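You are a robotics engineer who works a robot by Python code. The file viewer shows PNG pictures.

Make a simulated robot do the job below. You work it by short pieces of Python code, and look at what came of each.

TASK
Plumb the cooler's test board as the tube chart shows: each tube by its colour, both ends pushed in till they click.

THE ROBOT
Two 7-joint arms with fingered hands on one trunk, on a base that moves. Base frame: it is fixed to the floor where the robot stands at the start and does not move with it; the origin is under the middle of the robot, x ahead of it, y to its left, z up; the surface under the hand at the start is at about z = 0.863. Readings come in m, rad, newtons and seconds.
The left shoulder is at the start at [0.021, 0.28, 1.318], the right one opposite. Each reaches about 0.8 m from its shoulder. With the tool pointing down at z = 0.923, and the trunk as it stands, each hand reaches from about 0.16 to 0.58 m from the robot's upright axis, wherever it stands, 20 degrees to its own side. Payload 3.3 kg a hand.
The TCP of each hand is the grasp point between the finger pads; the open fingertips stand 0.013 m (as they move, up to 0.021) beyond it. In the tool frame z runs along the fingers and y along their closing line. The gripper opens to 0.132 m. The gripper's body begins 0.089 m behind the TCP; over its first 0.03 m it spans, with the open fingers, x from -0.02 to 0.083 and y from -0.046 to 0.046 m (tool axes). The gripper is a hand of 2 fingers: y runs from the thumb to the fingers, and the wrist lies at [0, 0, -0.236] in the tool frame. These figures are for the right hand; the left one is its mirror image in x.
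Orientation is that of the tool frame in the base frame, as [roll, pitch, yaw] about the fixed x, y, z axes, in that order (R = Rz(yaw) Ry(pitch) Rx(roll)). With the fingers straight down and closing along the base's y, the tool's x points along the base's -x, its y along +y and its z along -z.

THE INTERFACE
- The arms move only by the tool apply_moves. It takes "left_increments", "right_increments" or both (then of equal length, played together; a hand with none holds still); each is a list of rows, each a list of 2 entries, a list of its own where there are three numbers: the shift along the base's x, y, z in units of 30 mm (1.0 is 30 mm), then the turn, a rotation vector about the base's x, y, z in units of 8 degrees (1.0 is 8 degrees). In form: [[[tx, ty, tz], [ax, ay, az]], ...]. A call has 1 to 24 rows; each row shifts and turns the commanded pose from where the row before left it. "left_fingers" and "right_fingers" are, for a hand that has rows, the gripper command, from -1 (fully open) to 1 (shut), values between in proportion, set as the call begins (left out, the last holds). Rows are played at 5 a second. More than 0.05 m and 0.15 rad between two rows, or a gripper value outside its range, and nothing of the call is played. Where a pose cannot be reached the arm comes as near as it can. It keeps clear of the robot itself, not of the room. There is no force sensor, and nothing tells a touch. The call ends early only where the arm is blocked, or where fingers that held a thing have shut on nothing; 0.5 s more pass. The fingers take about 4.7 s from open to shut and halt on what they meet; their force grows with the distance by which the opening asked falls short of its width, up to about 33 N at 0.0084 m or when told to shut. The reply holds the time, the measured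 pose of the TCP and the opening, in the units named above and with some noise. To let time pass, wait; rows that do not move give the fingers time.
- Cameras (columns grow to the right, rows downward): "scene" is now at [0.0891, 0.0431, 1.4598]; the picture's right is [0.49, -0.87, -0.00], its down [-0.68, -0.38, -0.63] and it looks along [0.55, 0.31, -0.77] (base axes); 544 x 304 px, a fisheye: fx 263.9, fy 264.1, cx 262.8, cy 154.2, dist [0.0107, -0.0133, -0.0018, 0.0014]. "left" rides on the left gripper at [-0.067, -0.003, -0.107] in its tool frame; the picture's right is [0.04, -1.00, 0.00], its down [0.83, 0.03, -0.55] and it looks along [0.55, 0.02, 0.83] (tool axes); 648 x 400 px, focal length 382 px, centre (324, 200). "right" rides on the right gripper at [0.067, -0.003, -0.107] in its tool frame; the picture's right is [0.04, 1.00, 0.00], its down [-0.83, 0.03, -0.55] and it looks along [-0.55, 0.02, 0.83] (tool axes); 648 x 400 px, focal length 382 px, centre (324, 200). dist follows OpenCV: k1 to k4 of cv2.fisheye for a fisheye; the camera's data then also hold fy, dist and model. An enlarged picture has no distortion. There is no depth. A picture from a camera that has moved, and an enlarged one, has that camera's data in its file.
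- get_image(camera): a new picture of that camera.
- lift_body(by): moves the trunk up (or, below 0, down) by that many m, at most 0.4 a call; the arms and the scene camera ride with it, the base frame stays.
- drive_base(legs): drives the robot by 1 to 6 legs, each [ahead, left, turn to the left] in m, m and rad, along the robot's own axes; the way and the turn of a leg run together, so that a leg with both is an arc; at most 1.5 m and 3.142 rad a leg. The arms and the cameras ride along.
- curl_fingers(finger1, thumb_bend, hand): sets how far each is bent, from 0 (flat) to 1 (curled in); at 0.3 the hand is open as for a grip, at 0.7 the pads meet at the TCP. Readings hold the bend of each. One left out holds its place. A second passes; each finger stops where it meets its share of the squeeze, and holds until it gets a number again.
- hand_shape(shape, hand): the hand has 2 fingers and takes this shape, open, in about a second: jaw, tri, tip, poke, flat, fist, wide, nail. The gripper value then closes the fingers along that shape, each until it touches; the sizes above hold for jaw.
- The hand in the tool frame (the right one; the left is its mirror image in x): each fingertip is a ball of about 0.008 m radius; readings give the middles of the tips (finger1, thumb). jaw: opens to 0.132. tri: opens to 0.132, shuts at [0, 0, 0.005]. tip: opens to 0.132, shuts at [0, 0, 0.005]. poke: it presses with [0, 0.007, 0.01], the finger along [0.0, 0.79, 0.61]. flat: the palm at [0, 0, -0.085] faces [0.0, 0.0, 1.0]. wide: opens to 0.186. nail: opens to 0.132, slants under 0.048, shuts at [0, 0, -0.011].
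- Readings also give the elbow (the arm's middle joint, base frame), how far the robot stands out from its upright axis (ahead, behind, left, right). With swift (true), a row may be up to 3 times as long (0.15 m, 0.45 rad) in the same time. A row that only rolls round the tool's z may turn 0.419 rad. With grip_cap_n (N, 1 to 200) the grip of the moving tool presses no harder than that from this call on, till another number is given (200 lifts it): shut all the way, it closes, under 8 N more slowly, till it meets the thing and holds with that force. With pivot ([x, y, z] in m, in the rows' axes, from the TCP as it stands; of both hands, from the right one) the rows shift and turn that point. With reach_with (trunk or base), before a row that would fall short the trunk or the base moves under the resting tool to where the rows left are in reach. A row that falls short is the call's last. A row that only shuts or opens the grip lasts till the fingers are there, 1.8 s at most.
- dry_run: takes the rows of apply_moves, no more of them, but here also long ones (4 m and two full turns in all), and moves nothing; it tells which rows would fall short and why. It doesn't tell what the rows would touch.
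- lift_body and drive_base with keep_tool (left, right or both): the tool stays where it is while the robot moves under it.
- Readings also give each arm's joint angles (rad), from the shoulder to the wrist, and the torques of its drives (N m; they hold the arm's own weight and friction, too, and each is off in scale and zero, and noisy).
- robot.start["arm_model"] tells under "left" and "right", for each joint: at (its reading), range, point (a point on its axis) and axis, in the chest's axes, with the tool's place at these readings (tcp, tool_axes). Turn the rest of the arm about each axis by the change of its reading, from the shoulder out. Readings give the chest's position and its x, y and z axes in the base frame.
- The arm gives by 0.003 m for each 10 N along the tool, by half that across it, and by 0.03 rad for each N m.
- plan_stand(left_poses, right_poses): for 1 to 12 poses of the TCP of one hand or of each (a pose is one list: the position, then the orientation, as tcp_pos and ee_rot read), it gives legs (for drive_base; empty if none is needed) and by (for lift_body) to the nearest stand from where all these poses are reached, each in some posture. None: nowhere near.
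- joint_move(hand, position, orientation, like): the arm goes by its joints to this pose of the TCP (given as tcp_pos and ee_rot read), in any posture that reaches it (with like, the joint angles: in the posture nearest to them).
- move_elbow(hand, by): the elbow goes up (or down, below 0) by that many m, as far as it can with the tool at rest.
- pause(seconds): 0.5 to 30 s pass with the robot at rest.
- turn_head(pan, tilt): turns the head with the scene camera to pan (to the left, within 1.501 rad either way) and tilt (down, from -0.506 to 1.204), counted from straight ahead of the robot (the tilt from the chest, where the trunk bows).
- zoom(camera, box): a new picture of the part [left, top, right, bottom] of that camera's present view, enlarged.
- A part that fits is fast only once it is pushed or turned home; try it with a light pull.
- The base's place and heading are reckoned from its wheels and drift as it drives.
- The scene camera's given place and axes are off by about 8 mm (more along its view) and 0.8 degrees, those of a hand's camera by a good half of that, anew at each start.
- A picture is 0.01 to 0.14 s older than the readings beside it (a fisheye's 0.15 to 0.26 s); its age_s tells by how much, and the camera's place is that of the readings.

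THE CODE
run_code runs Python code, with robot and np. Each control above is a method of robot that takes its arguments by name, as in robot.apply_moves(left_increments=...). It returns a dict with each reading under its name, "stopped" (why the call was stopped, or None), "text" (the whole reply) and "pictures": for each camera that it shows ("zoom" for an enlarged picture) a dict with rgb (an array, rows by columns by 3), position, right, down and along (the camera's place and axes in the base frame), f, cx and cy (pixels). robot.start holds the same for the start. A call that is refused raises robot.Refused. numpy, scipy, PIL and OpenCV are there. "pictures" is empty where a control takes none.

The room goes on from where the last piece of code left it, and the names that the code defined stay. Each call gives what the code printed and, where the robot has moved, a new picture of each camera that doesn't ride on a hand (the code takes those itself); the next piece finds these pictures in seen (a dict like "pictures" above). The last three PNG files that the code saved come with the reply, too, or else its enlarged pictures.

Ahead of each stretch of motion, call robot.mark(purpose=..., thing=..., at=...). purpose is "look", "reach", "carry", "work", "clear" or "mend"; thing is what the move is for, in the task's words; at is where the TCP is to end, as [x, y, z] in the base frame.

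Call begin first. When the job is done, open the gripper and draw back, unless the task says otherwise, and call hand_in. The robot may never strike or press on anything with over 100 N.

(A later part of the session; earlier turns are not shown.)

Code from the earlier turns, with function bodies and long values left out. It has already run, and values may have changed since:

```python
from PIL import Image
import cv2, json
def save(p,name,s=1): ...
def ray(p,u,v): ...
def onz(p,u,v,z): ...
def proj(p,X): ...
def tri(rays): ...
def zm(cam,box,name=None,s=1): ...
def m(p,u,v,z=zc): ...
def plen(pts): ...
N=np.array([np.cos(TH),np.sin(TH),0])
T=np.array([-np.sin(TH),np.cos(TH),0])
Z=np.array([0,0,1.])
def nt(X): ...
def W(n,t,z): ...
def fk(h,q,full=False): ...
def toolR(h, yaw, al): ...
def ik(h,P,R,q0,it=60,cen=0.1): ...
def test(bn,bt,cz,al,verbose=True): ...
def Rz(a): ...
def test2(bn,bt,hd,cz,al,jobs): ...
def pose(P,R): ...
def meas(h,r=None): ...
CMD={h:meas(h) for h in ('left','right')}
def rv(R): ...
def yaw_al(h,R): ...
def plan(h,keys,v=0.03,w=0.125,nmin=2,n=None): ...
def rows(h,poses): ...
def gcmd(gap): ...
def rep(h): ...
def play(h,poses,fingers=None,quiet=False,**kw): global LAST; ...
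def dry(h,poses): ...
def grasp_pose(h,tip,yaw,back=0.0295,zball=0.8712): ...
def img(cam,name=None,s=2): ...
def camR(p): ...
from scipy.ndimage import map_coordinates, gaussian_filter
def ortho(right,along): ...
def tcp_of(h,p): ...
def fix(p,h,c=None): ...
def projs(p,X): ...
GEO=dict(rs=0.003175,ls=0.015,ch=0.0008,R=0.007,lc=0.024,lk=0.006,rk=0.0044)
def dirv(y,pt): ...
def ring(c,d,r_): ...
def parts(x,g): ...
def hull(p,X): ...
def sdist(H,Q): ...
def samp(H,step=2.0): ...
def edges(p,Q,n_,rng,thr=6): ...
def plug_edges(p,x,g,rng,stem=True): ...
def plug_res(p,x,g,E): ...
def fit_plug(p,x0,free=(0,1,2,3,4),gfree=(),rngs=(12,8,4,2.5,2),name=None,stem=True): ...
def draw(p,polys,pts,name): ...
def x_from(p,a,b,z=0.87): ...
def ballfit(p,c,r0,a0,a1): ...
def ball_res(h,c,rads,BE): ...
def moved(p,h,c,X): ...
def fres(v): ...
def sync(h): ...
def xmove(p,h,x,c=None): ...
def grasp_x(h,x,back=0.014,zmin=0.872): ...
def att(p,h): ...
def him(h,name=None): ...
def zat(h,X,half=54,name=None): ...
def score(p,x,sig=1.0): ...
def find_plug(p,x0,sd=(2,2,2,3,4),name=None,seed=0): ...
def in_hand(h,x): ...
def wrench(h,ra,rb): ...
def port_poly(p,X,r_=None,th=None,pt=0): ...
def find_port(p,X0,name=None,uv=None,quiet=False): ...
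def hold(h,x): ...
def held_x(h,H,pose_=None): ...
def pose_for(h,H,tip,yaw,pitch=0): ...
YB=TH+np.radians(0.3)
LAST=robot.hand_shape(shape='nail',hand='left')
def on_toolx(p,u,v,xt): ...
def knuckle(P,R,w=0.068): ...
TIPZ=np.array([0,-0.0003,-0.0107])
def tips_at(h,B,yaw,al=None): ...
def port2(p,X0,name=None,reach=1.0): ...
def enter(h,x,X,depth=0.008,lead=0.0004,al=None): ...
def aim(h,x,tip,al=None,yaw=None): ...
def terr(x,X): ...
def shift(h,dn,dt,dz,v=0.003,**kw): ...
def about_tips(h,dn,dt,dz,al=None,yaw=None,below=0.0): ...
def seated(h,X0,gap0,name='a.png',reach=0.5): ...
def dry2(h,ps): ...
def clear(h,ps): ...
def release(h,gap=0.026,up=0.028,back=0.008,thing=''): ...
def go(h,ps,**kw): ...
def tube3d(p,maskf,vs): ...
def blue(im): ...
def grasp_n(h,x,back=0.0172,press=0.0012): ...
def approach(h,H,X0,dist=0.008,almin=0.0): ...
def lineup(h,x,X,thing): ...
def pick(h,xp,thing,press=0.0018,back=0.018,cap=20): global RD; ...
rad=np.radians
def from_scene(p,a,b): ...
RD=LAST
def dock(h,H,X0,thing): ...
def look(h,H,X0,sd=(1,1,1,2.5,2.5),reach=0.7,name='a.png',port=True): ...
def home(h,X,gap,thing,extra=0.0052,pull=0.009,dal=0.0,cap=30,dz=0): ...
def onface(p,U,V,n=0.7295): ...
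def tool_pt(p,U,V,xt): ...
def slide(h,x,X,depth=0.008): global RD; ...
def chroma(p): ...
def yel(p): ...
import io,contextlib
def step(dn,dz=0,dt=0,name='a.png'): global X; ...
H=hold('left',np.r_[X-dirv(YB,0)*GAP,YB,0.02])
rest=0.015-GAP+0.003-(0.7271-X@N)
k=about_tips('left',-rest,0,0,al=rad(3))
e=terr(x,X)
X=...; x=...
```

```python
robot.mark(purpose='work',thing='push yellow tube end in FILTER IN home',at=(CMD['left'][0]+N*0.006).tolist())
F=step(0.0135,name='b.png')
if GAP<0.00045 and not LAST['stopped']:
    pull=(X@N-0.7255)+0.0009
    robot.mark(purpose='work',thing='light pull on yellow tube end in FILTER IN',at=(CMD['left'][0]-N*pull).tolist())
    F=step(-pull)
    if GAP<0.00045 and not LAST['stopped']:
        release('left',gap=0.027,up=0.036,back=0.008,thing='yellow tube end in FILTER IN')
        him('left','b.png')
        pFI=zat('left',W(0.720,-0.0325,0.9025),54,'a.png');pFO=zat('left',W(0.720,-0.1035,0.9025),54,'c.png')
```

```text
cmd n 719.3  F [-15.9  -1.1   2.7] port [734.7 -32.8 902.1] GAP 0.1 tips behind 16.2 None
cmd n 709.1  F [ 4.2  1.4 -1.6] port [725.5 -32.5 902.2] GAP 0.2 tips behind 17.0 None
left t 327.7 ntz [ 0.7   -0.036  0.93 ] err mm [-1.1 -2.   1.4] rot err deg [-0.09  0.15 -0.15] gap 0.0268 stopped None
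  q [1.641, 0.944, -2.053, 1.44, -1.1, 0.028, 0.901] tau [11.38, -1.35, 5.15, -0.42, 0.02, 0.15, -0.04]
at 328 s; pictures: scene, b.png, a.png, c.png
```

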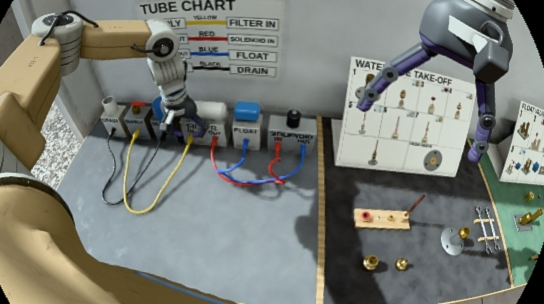

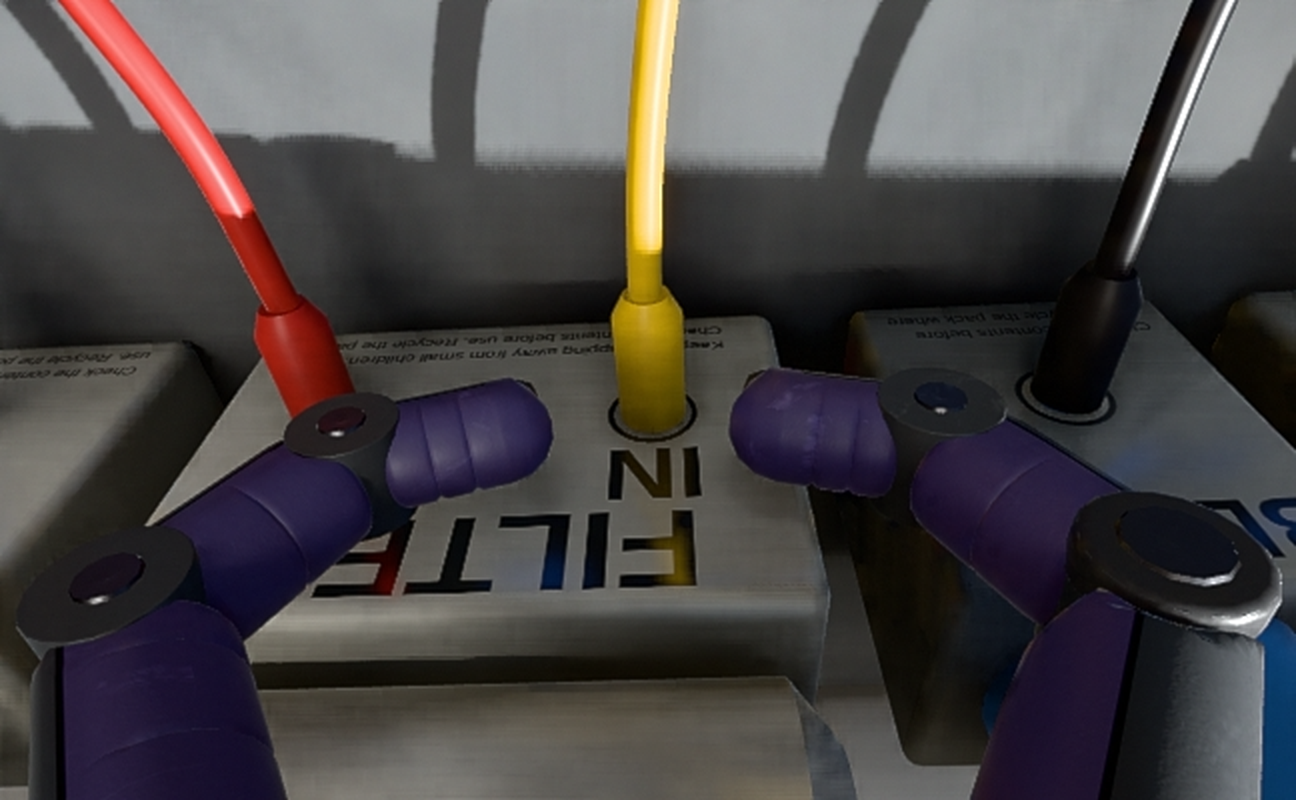

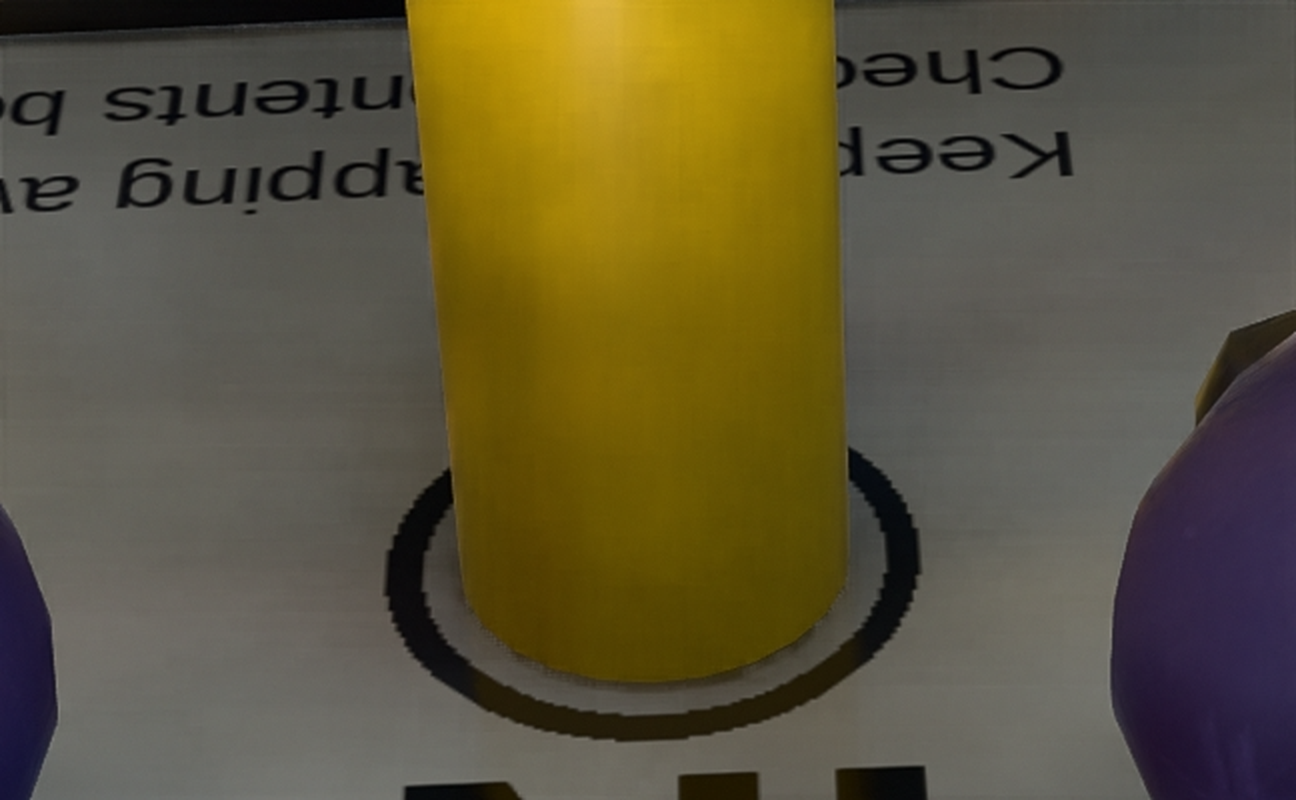

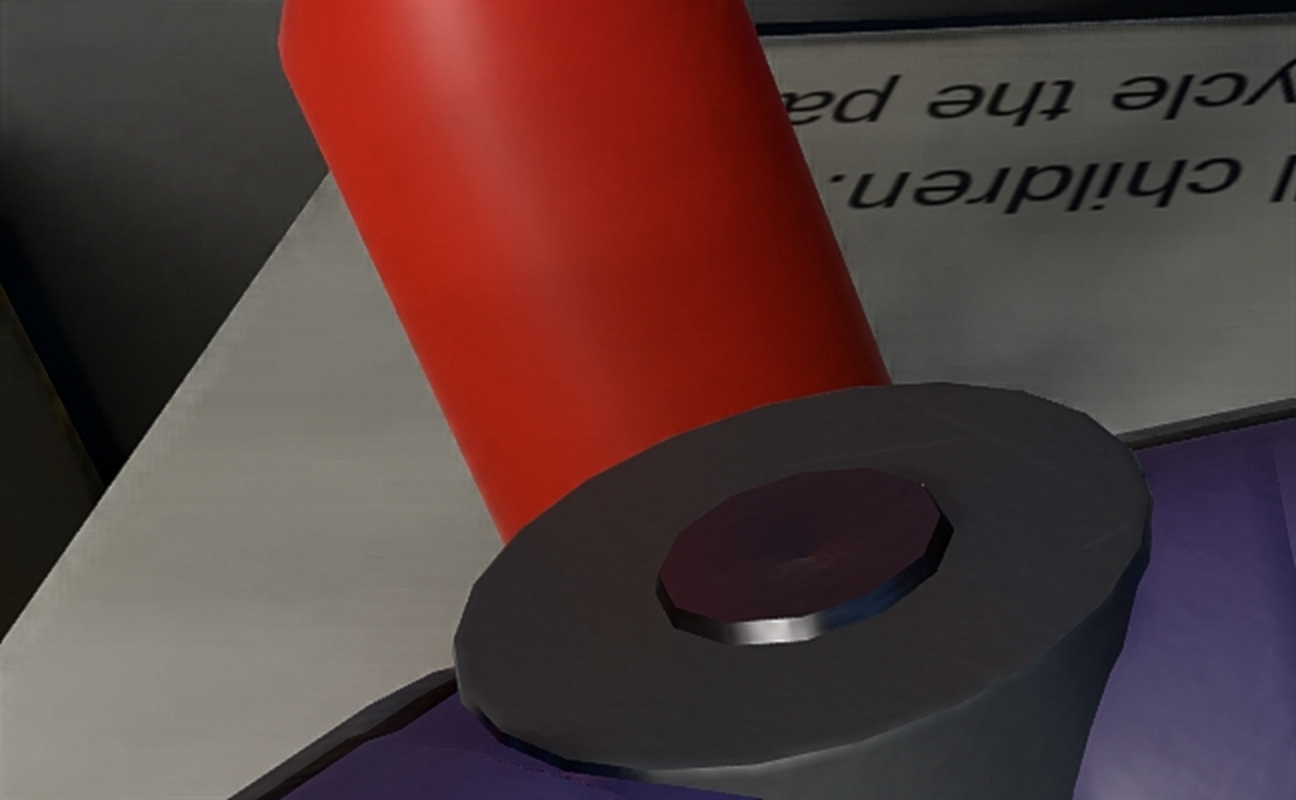

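```python
def gap_of(p,X0,uv=None):
    X=find_port(p,X0,uv=projs(p,X0)[0] if uv is None else uv,quiet=True);dB=dirv(YB,0)
    im=gaussian_filter(np.asarray(p['rgb'],float),(0.5,0.5,0))
    v=lambda U:np.stack([map_coordinates(im[...,c],[U[:,1]-.5,U[:,0]-.5],order=1,mode='nearest') for c in range(3)],1)
    def sc(g):
        H_=hull(p,parts(np.r_[X-dB*g,YB,0.0],GEO)[0]);Q,n_=samp(H_,1.0);ax=projs(p,X+dB*0.01)[0]-projs(p,X)[0];ax/=np.linalg.norm(ax);k=n_@ax>0.35
        return np.linalg.norm(v(Q[k]+n_[k]*.6)-v(Q[k]-n_[k]*.6),axis=1).mean()
    gs=np.arange(-0.0004,0.005,0.00005);g=gs[np.argmax([sc(g) for g in gs])];return g,X
def tile(p,X,label,sz=324):
    u=projs(p,X-N*0.003)[0];r=p['f']*0.015/np.linalg.norm(X-p['position'])
    im=Image.fromarray(np.asarray(p['rgb']).astype(np.uint8)).resize((sz,sz),Image.BICUBIC,box=tuple(np.clip([u[0]-r,u[1]-r,u[0]+r,u[1]+r],0,[p['rgb'].shape[1],p['rgb'].shape[0]]*2)));a=np.array(im)
    a=np.clip(a*(190/np.percentile(a,85)),0,255).astype(np.uint8);cv2.putText(a,label,(5,20),0,0.6,(0,255,0),2);return a
PORTS={'DRAIN':(113.5,129.5),'SUPPLY':(137.5,131.5),'BLEED':(163.5,134),'FIN':(192.5,136),'FOUT':(214,138.5),'FLOAT':(246.3,141.3),'SIN':(278.5,144.2),'SOUT':(303,147)}
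def survey(name='a.png'):
    tl=[]
    for nm,uv in PORTS.items():
        p=zm('scene',[uv[0]-16,uv[1]-16,uv[0]+16,uv[1]+16]);X0=W(*onface(p,544,544,n=0.727))
        try:
            with contextlib.redirect_stdout(io.StringIO()):X1=port2(p,X0,reach=1.0)
            assert np.linalg.norm(X1-X0)<0.05
            g,X1=gap_of(p,X1)
        except Exception as e:g,X1=np.nan,X0
        print(nm,round(g*1000,2),nt(X1));tl.append(tile(p,X1,'%s %.2f'%(nm,g*1000)))
    Image.fromarray(np.vstack([np.hstack(tl[:4]),np.hstack(tl[4:])])).save(name)
survey()
pB=zat('left',W(0.724,0.0542,0.9025),54)
for nm,p,X0 in [('FIN',pFI,W(0.727,-0.0325,0.9025)),('BLEED',pB,W(0.726,0.0542,0.9025))]:
    X1=port2(p,X0,reach=0.5);print(nm,gap_of(p,X1)[0]*1000)
save(pB,'b.png',2)
```

```text
DRAIN 0.3 [0.724  0.2422 0.9256]
SUPPLY 0.2 [0.7163 0.14   0.9326]
BLEED 0.95 [0.7159 0.0461 0.9315]
FIN 0.25 [ 0.7216 -0.0366  0.9235]
FOUT 0.45 [ 0.7242 -0.1054  0.9195]
FLOAT -0.05 [ 0.721  -0.1942  0.9215]
SIN 0.1 [ 0.7167 -0.2821  0.925 ]
SOUT 0.2 [ 0.7158 -0.3512  0.9247]
port [ 0.7274 -0.0326  0.9024] n 51 res 0.49 dist 0.1639
FIN 0.3500000000000003
port [0.7258 0.0537 0.9024] n 50 res 0.5 dist 0.1823
BLEED 0.20000000000000026
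at 328 s; pictures: a.png, b.png
```

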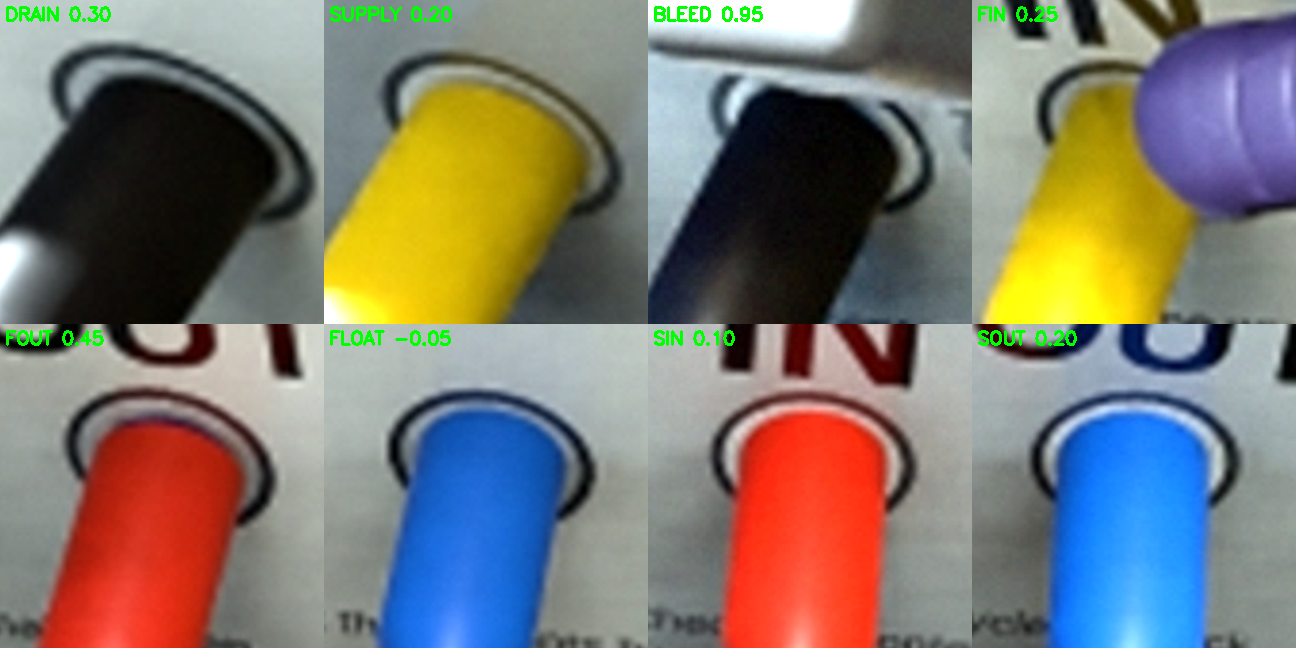

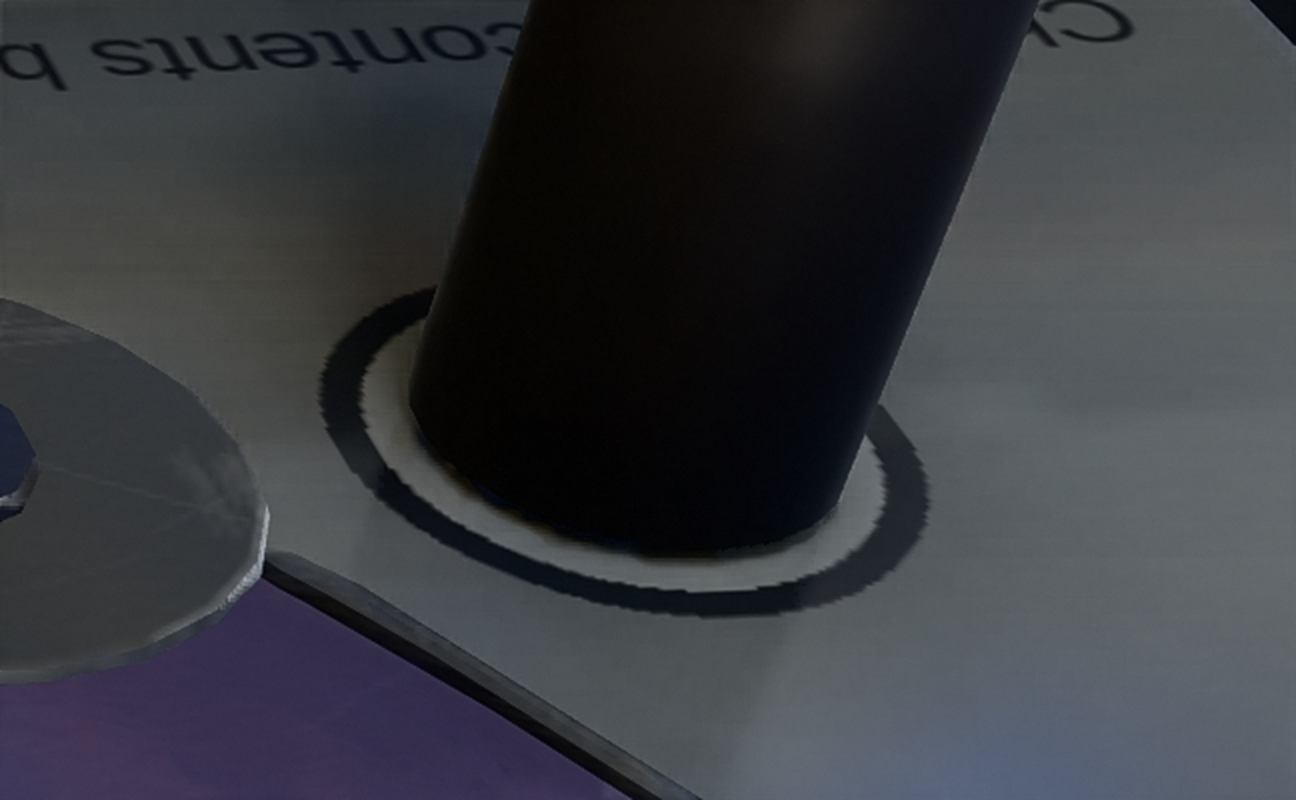

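```python
def red(p):
    a=np.asarray(p['rgb'],float);y=np.maximum(a[...,0]-(a[...,1]+a[...,2])/2,0);return np.stack([y]*3,-1)
yel_=yel;yel=red
PFO=W(0.7282,-0.1033,0.9025)
k=tips_at('left',PFO+W(-0.0215,0,0.026),YB,rad(5))
robot.mark(purpose='mend',thing='red tube end in FILTER OUT',at=(k[0]-Z*0.026).tolist())
P,R=CMD['left']
ps=plan('left',[tips_at('left',W(0.702,-0.085,0.938),YB,rad(5)),k],v=0.016);print(clear('left',ps));play('left',ps)
x,X=seated('left',PFO,0.001,reach=0.7)
```

```text
[18 19 19 18 16 13 12]
left t 329.6 ntz [ 0.7065 -0.1068  0.9177] err mm [-1.1 -3.2 -0.1] rot err deg [ 0.09 -0.1   0.07] gap 0.0268 stopped None
  q [1.574, 0.754, -2.0, 1.361, -1.103, 0.003, 1.03] tau [13.49, -0.49, 5.18, -0.68, 0.01, 0.14, -0.02]
port [ 0.7286 -0.1036  0.9028] n 50 res 0.21 dist 0.1521
GAP mm 1.6
tips: behind face 20.0, left 0.4, above axis 26.0 mm; yaw diff 0.0
at 330 s; pictures: scene, a.png, c.png
```

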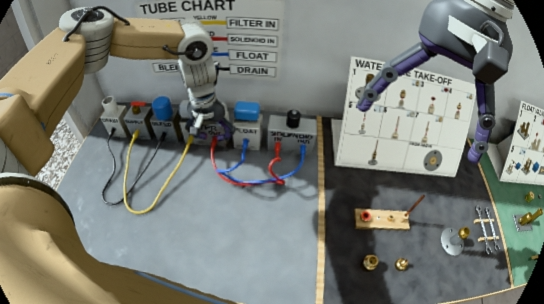

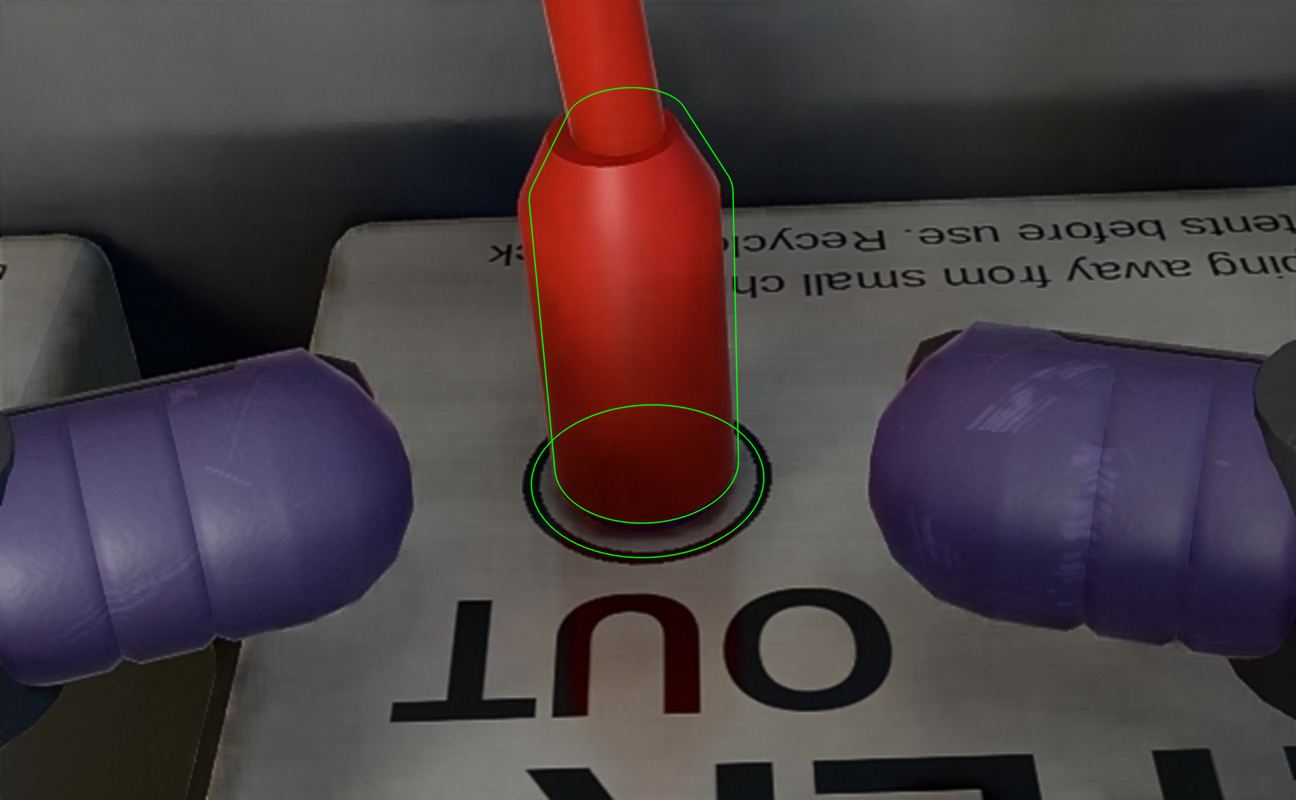

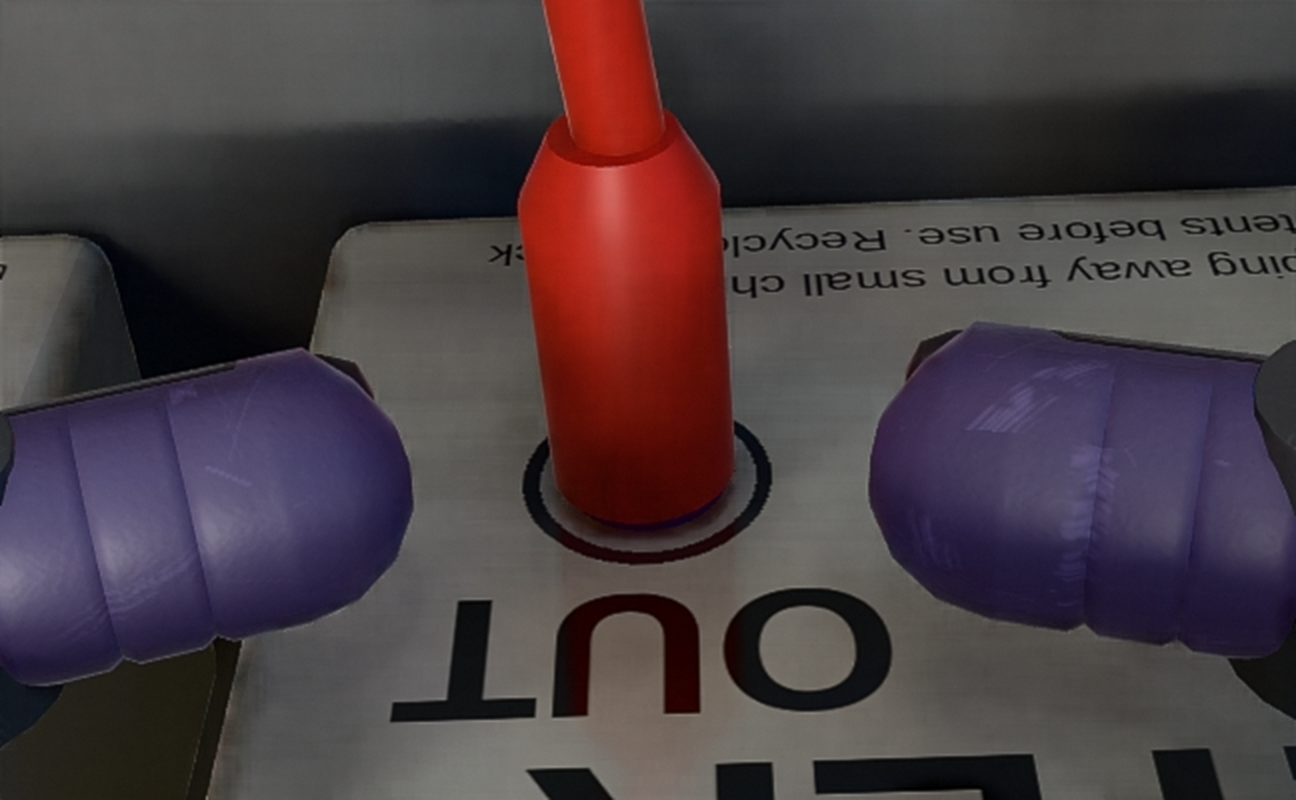

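```python
P,R=CMD['left'];n0=X@N
play('left',plan('left',[(P+W(0.0013,-0.0004,-0.0262),R)],v=0.011));RD=LAST
x,X=seated('left',X,0.001,name='b.png');n0=X@N
B=CMD['left'][0]+CMD['left'][1]@TIPZ;print(nt(B-x[:3])*1000)
if not LAST['stopped'] and abs(B[2]-x[2])<0.003 and abs((B-x[:3])@T)<0.003:
    play('left',[CMD['left']]*3,fingers=1,grip_cap_n=28);print(wrench('left',RD,LAST))
    robot.mark(purpose='work',thing='push red tube end in FILTER OUT home',at=(CMD['left'][0]+N*0.002).tolist())
    F=step(0.0095,name='b.png')
    if GAP<0.00045 and not LAST['stopped']:
        pull=(X@N-n0+0.0015)+0.0008
        robot.mark(purpose='work',thing='light pull on red tube end in FILTER OUT',at=(CMD['left'][0]-N*pull).tolist())
        F=step(-pull)
```

```text
left t 330.6 ntz [ 0.708  -0.1066  0.8915] err mm [-0.9 -2.6 -0.1] rot err deg [ 0.09 -0.1   0.01] gap 0.0268 stopped None
  q [1.508, 0.724, -2.007, 1.295, -1.045, -0.003, 1.002] tau [13.36, 0.42, 4.84, 0.17, 0.16, 0.02, 0.02]
port [ 0.7283 -0.1028  0.9019] n 50 res 0.26 dist 0.1328
GAP mm 1.7
tips: behind face 18.6, left -0.9, above axis 0.6 mm; yaw diff 0.0
[-18.611   -0.9172   0.4074]
left t 332.4 ntz [ 0.708  -0.1069  0.8915] err mm [-0.9 -2.9 -0.1] rot err deg [ 0.09 -0.1   0.07] gap 0.0078 stopped None
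  q [1.508, 0.726, -2.007, 1.297, -1.045, -0.005, 1.004] tau [13.07, 0.14, 4.33, -0.42, -0.3, 0.21, -0.04]
[ 1.3 -1.  -0.7]
cmd n 718.4  F [-13.5   0.2   2.1] port [ 735.4 -102.6  903. ] GAP 0.3 tips behind 17.6 None
cmd n 709.1  F [ 2.3 -1.  -3.6] port [ 727.  -102.5  902.2] GAP 0.1 tips behind 18.8 None
at 335 s; pictures: scene, b.png, a.png, c.png
```

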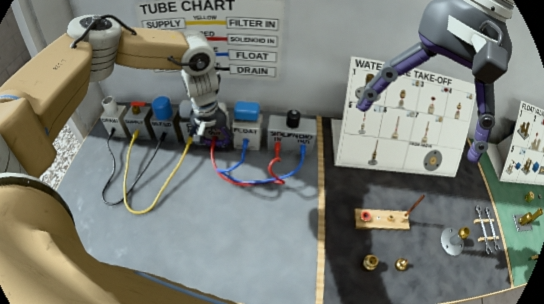

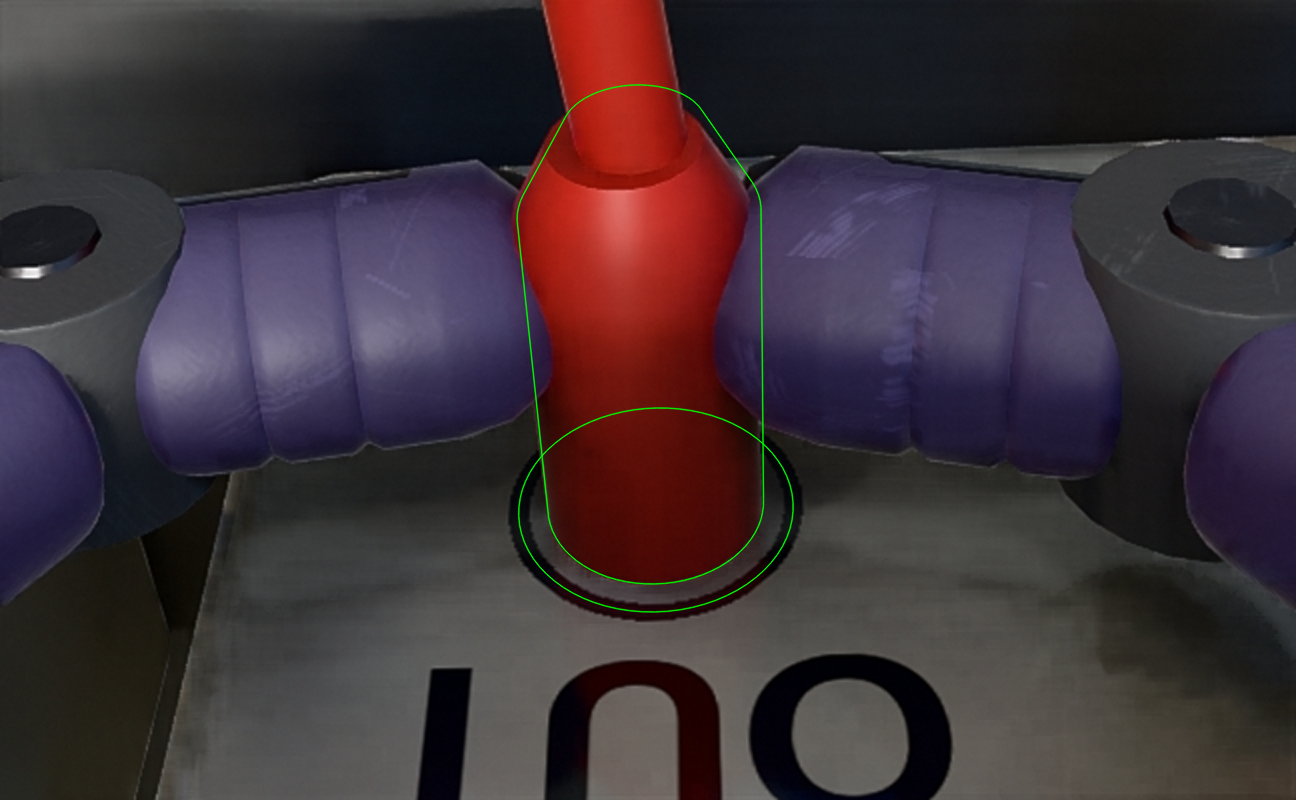

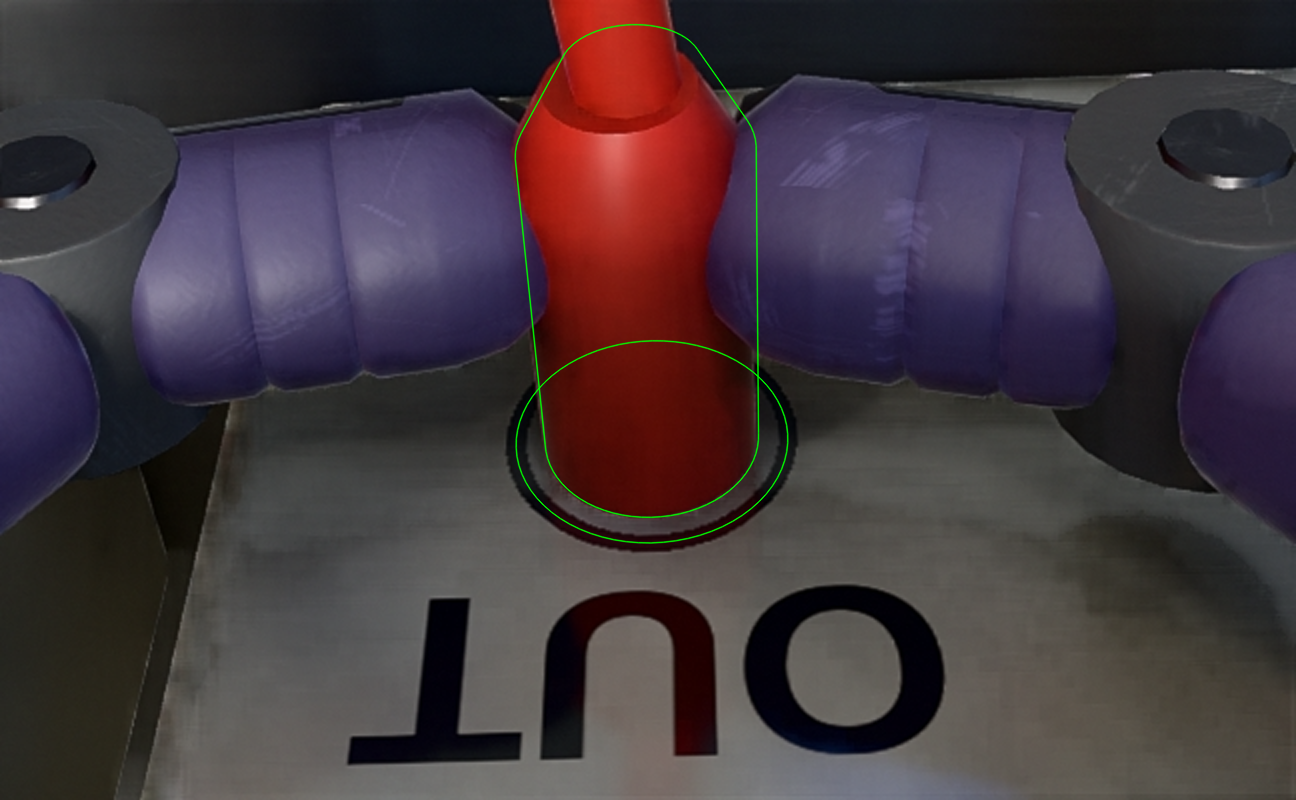

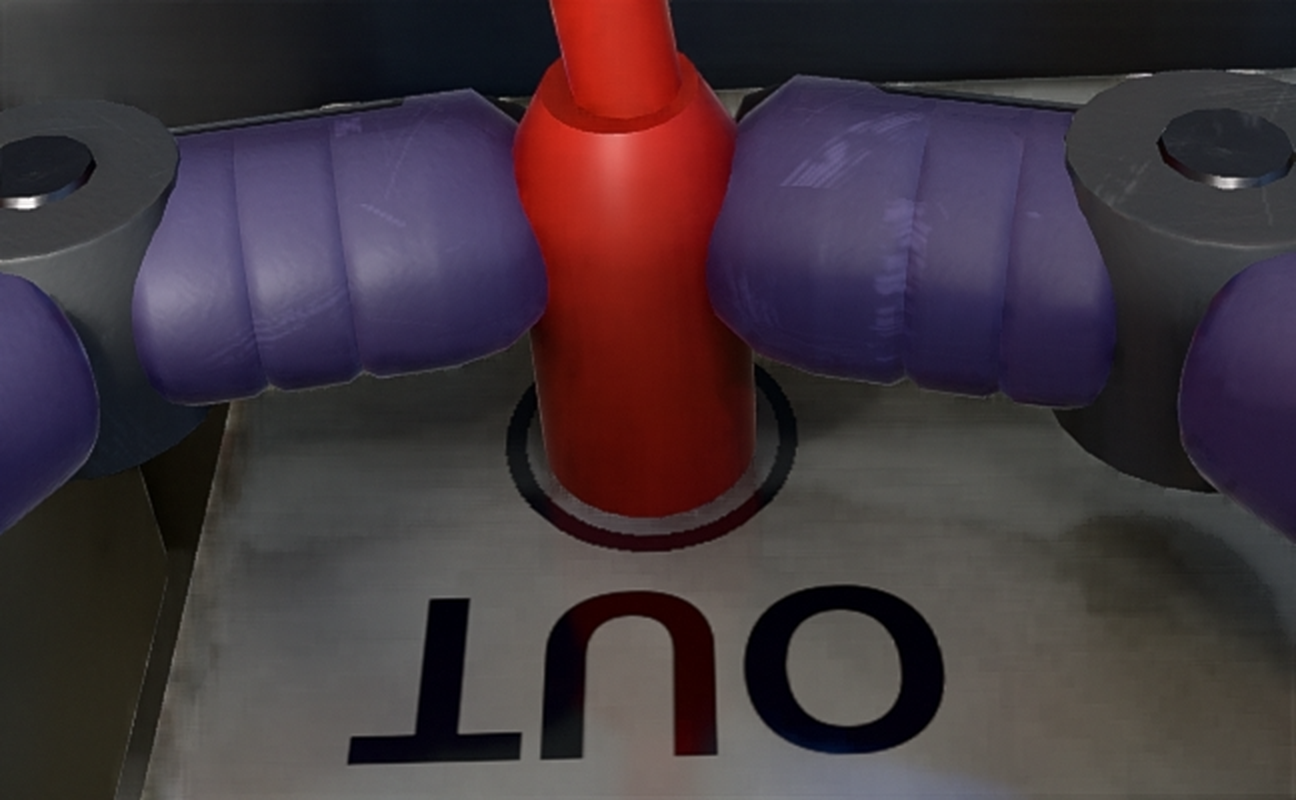

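```python
kk=[tips_at('left',W(0.685,-0.10,0.99),YB,rad(9)),tips_at('left',W(0.645,-0.085,1.085),YB,rad(16))]
r=robot.dry_run(left_increments=rows('left',plan('left',kk)));print(r['text'])
release('left',gap=0.027,up=0.036,back=0.008,thing='red tube end in FILTER OUT')
if not LAST['stopped']:
    x,X=seated('left',PFO,0.001,reach=0.7)
    if GAP<0.0005 and 'every row is in reach' in r['text']:
        robot.mark(purpose='clear',thing='test board',at=kk[-1][0].tolist())
        play('left',plan('left',kk,v=0.016),fingers=-1)
        survey('a.png');pw=zm('scene',[85,0,330,230],'b.png',2)
```

```text
every row is in reach
left fingertips at the last pose, as now bent (base frame): [[0.633, 0.155, 1.086], [0.624, 0.176, 1.087]]
left t 337.3 ntz [ 0.6993 -0.107   0.9272] err mm [-1.8 -3.  -0.4] rot err deg [ 0.09 -0.04  0.13] gap 0.0275 stopped None
  q [1.587, 0.78, -1.965, 1.424, -1.143, -0.021, 1.056] tau [13.44, -0.63, 5.44, -0.43, -0.03, 0.17, 0.04]
port [ 0.7285 -0.1024  0.9028] n 51 res 0.23 dist 0.1637
GAP mm 0.2
tips: behind face 27.7, left -1.0, above axis 36.3 mm; yaw diff 0.0
left t 339.9 ntz [ 0.6463 -0.0875  1.0753] err mm [-1.6 -2.2  0.6] rot err deg [-0.14  0.13 -0.04] gap 0.1313 stopped None
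  q [2.149, 0.993, -2.103, 2.115, -1.349, -0.04, 1.466] tau [9.44, -4.09, 5.84, -0.36, -0.04, 0.02, 0.05]
DRAIN 0.3 [0.7243 0.2424 0.9255]
SUPPLY 0.25 [0.7166 0.1401 0.9325]
BLEED 0.8 [0.716  0.046  0.9316]
FIN 0.3 [ 0.7236 -0.0356  0.9216]
FOUT 0.2 [ 0.7239 -0.1056  0.9201]
FLOAT -0.1 [ 0.7207 -0.1944  0.9221]
SIN 0.15 [ 0.7168 -0.2822  0.9251]
SOUT 0.2 [ 0.7163 -0.3513  0.9244]
at 340 s; pictures: scene, c.png, a.png, b.png
```

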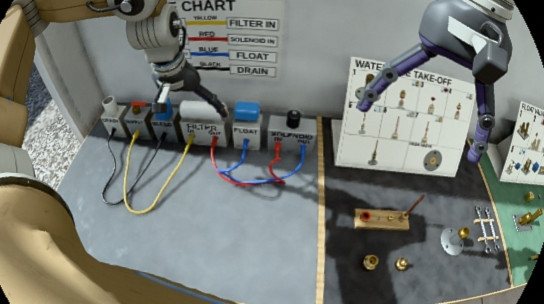

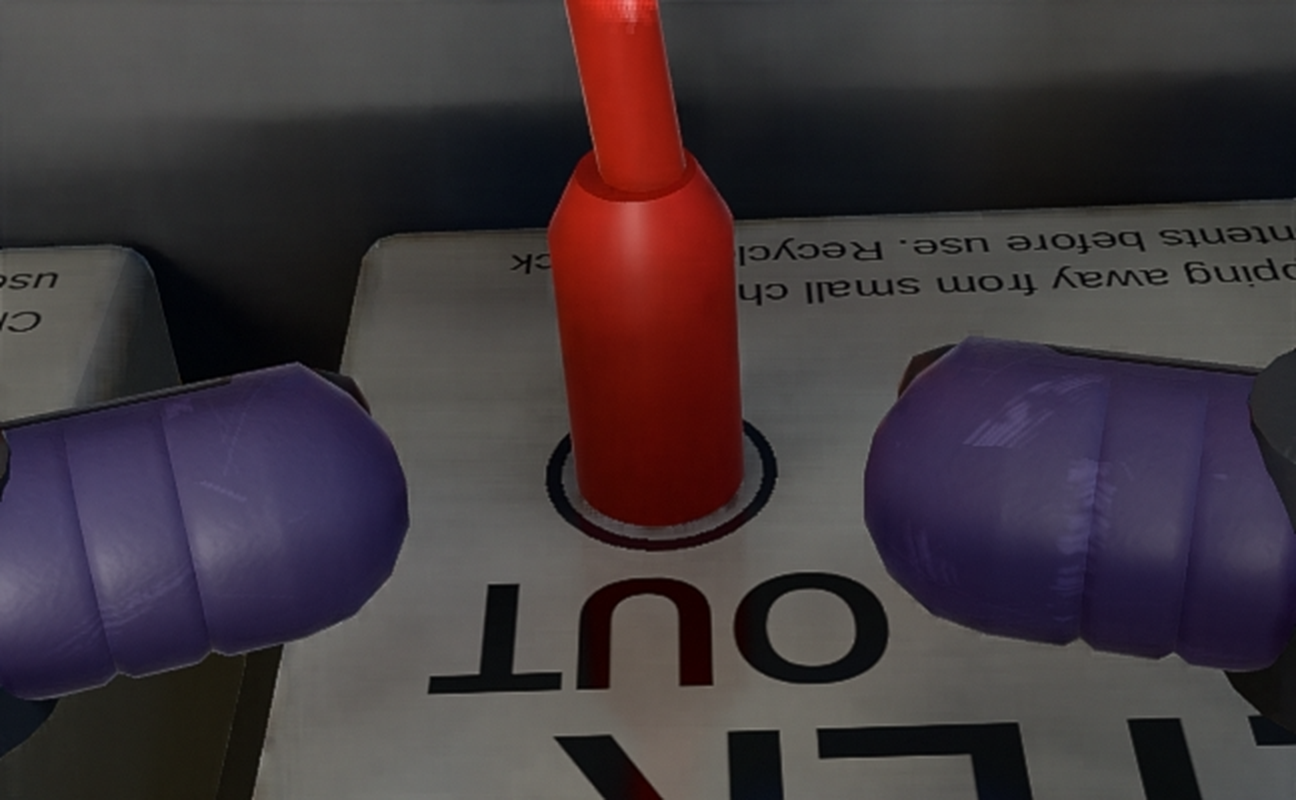

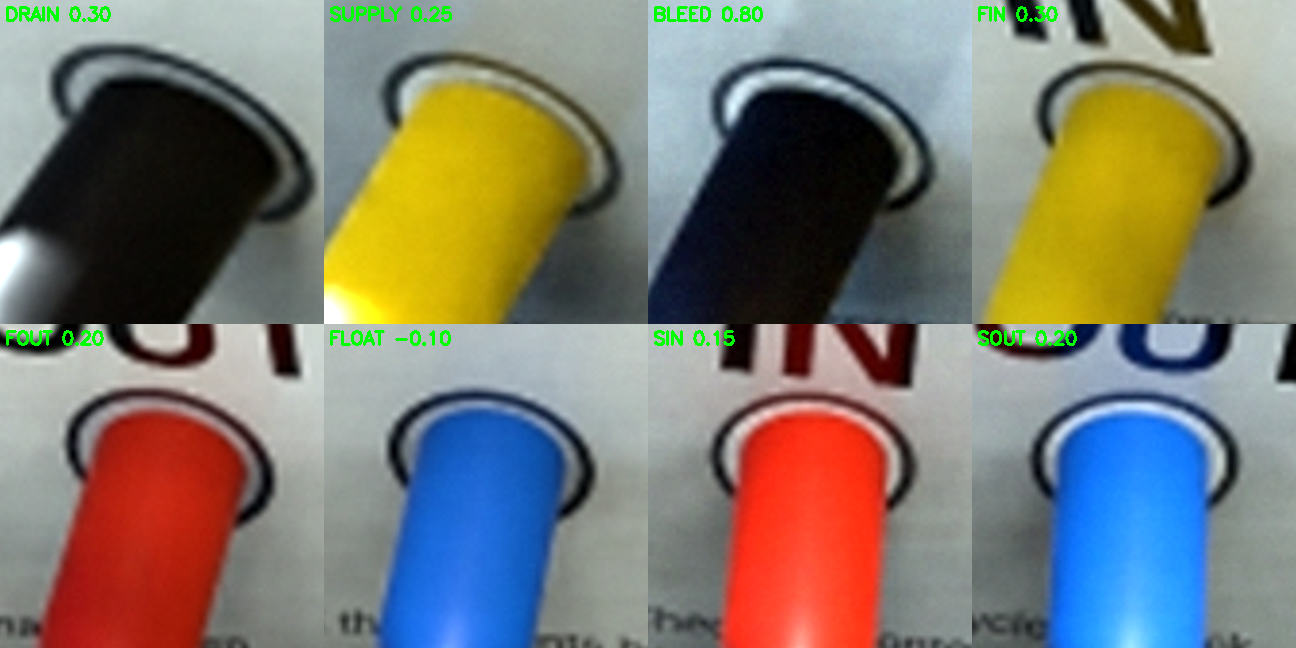

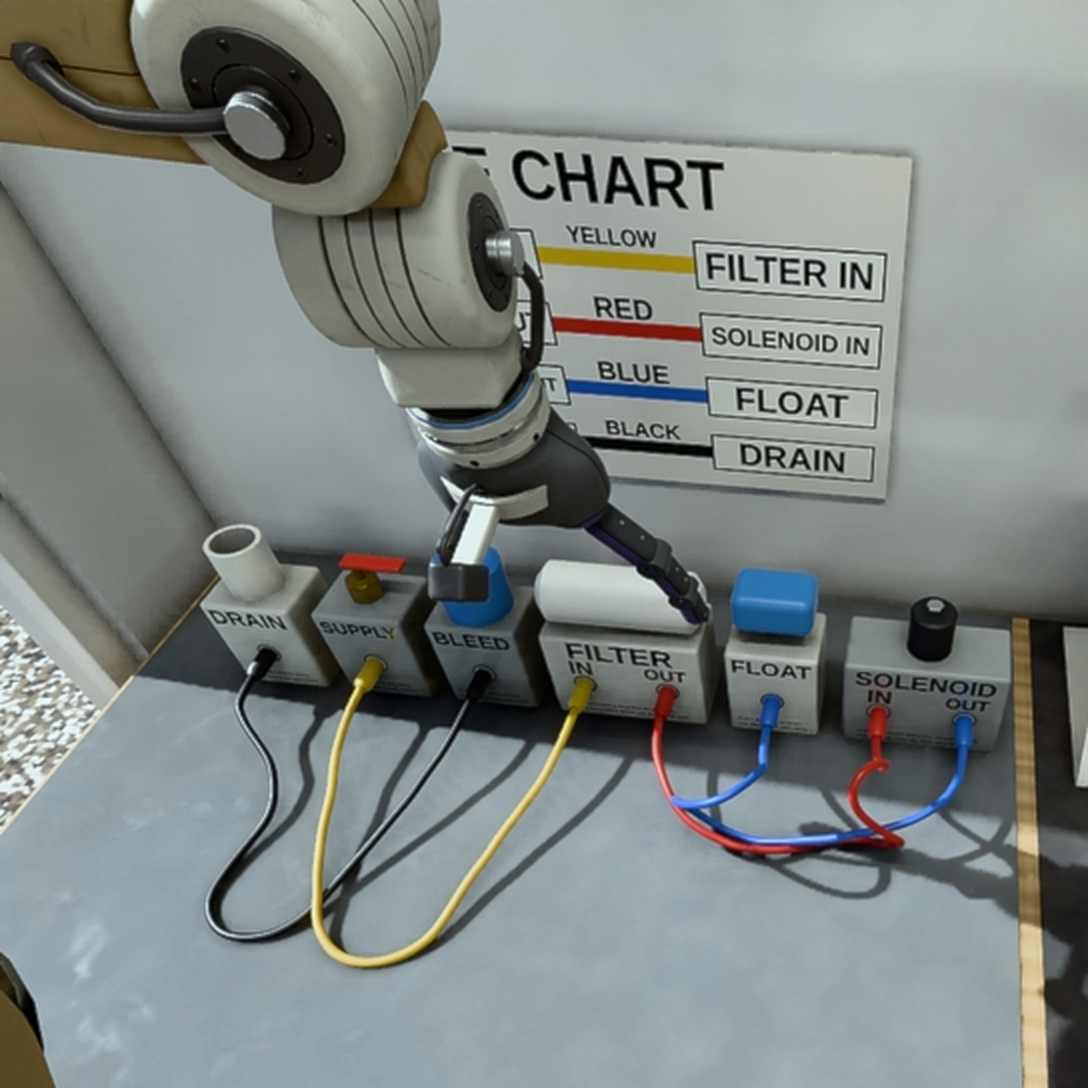

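```python
def gam(p,k=1):
    a=gaussian_filter(np.asarray(p['rgb'],float),(0.8,0.8,0));q=dict(p);q['rgb']=np.clip(255*(a/np.percentile(a,90))**0.5,0,255).astype(np.uint8);return q
tl=[]
for nm,p,X0 in [('BLEED old',pB,W(0.726,0.0542,0.9025)),('BLEED',zat('left',W(0.716,0.0542,0.9025),54),W(0.726,0.0542,0.9025)),('DRAIN',zat('left',W(0.715,0.244,0.9025),54),W(0.725,0.244,0.902)),('FIN',zat('left',W(0.717,-0.0325,0.9025),54),W(0.727,-0.0325,0.9025))]:
    try:
        X1=port2(p,X0,reach=1.0);g,X1=gap_of(p,X1);print(nm,g*1000)
        a=gam(p)['rgb'];u=projs(p,X1-N*0.011)[0];r=p['f']*0.026/np.linalg.norm(X1-p['position']);s=324/r
        M=np.array([[s,0,324-s*(u[0]-.5)-.5],[0,s,324-s*(u[1]-.5)-.5]]);im=cv2.warpAffine(a,M,(648,648),flags=cv2.INTER_CUBIC)
        Hh=hull(p,parts(np.r_[X1,YB,0.0],GEO)[0]);cv2.polylines(im,[np.round((((Hh-u)*s+324)-.5)*16).astype(np.int32)],True,(0,255,0),1,cv2.LINE_AA,4)
        cv2.putText(im,nm,(5,25),0,0.8,(0,255,0),2);tl.append(im)
    except Exception as e:print(nm,e);tl.append(np.zeros((648,648,3),np.uint8))
Image.fromarray(np.vstack([np.hstack(tl[:2]),np.hstack(tl[2:])])).save('a.png');him('left','b.png')
```

```text
port [0.7258 0.0537 0.9024] n 50 res 0.5 dist 0.1823
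BLEED old 0.20000000000000026
port [0.7251 0.0536 0.9056] n 51 res 0.42 dist 0.3339
BLEED 1.6263032587282567e-16
port [0.7589 0.2942 0.8638] n 30 res 1.27 dist 0.519
DRAIN 0.45000000000000034
port [ 0.7274 -0.0321  0.9041] n 51 res 0.33 dist 0.3121
FIN 0.3500000000000003
at 340 s; pictures: a.png, b.png
```

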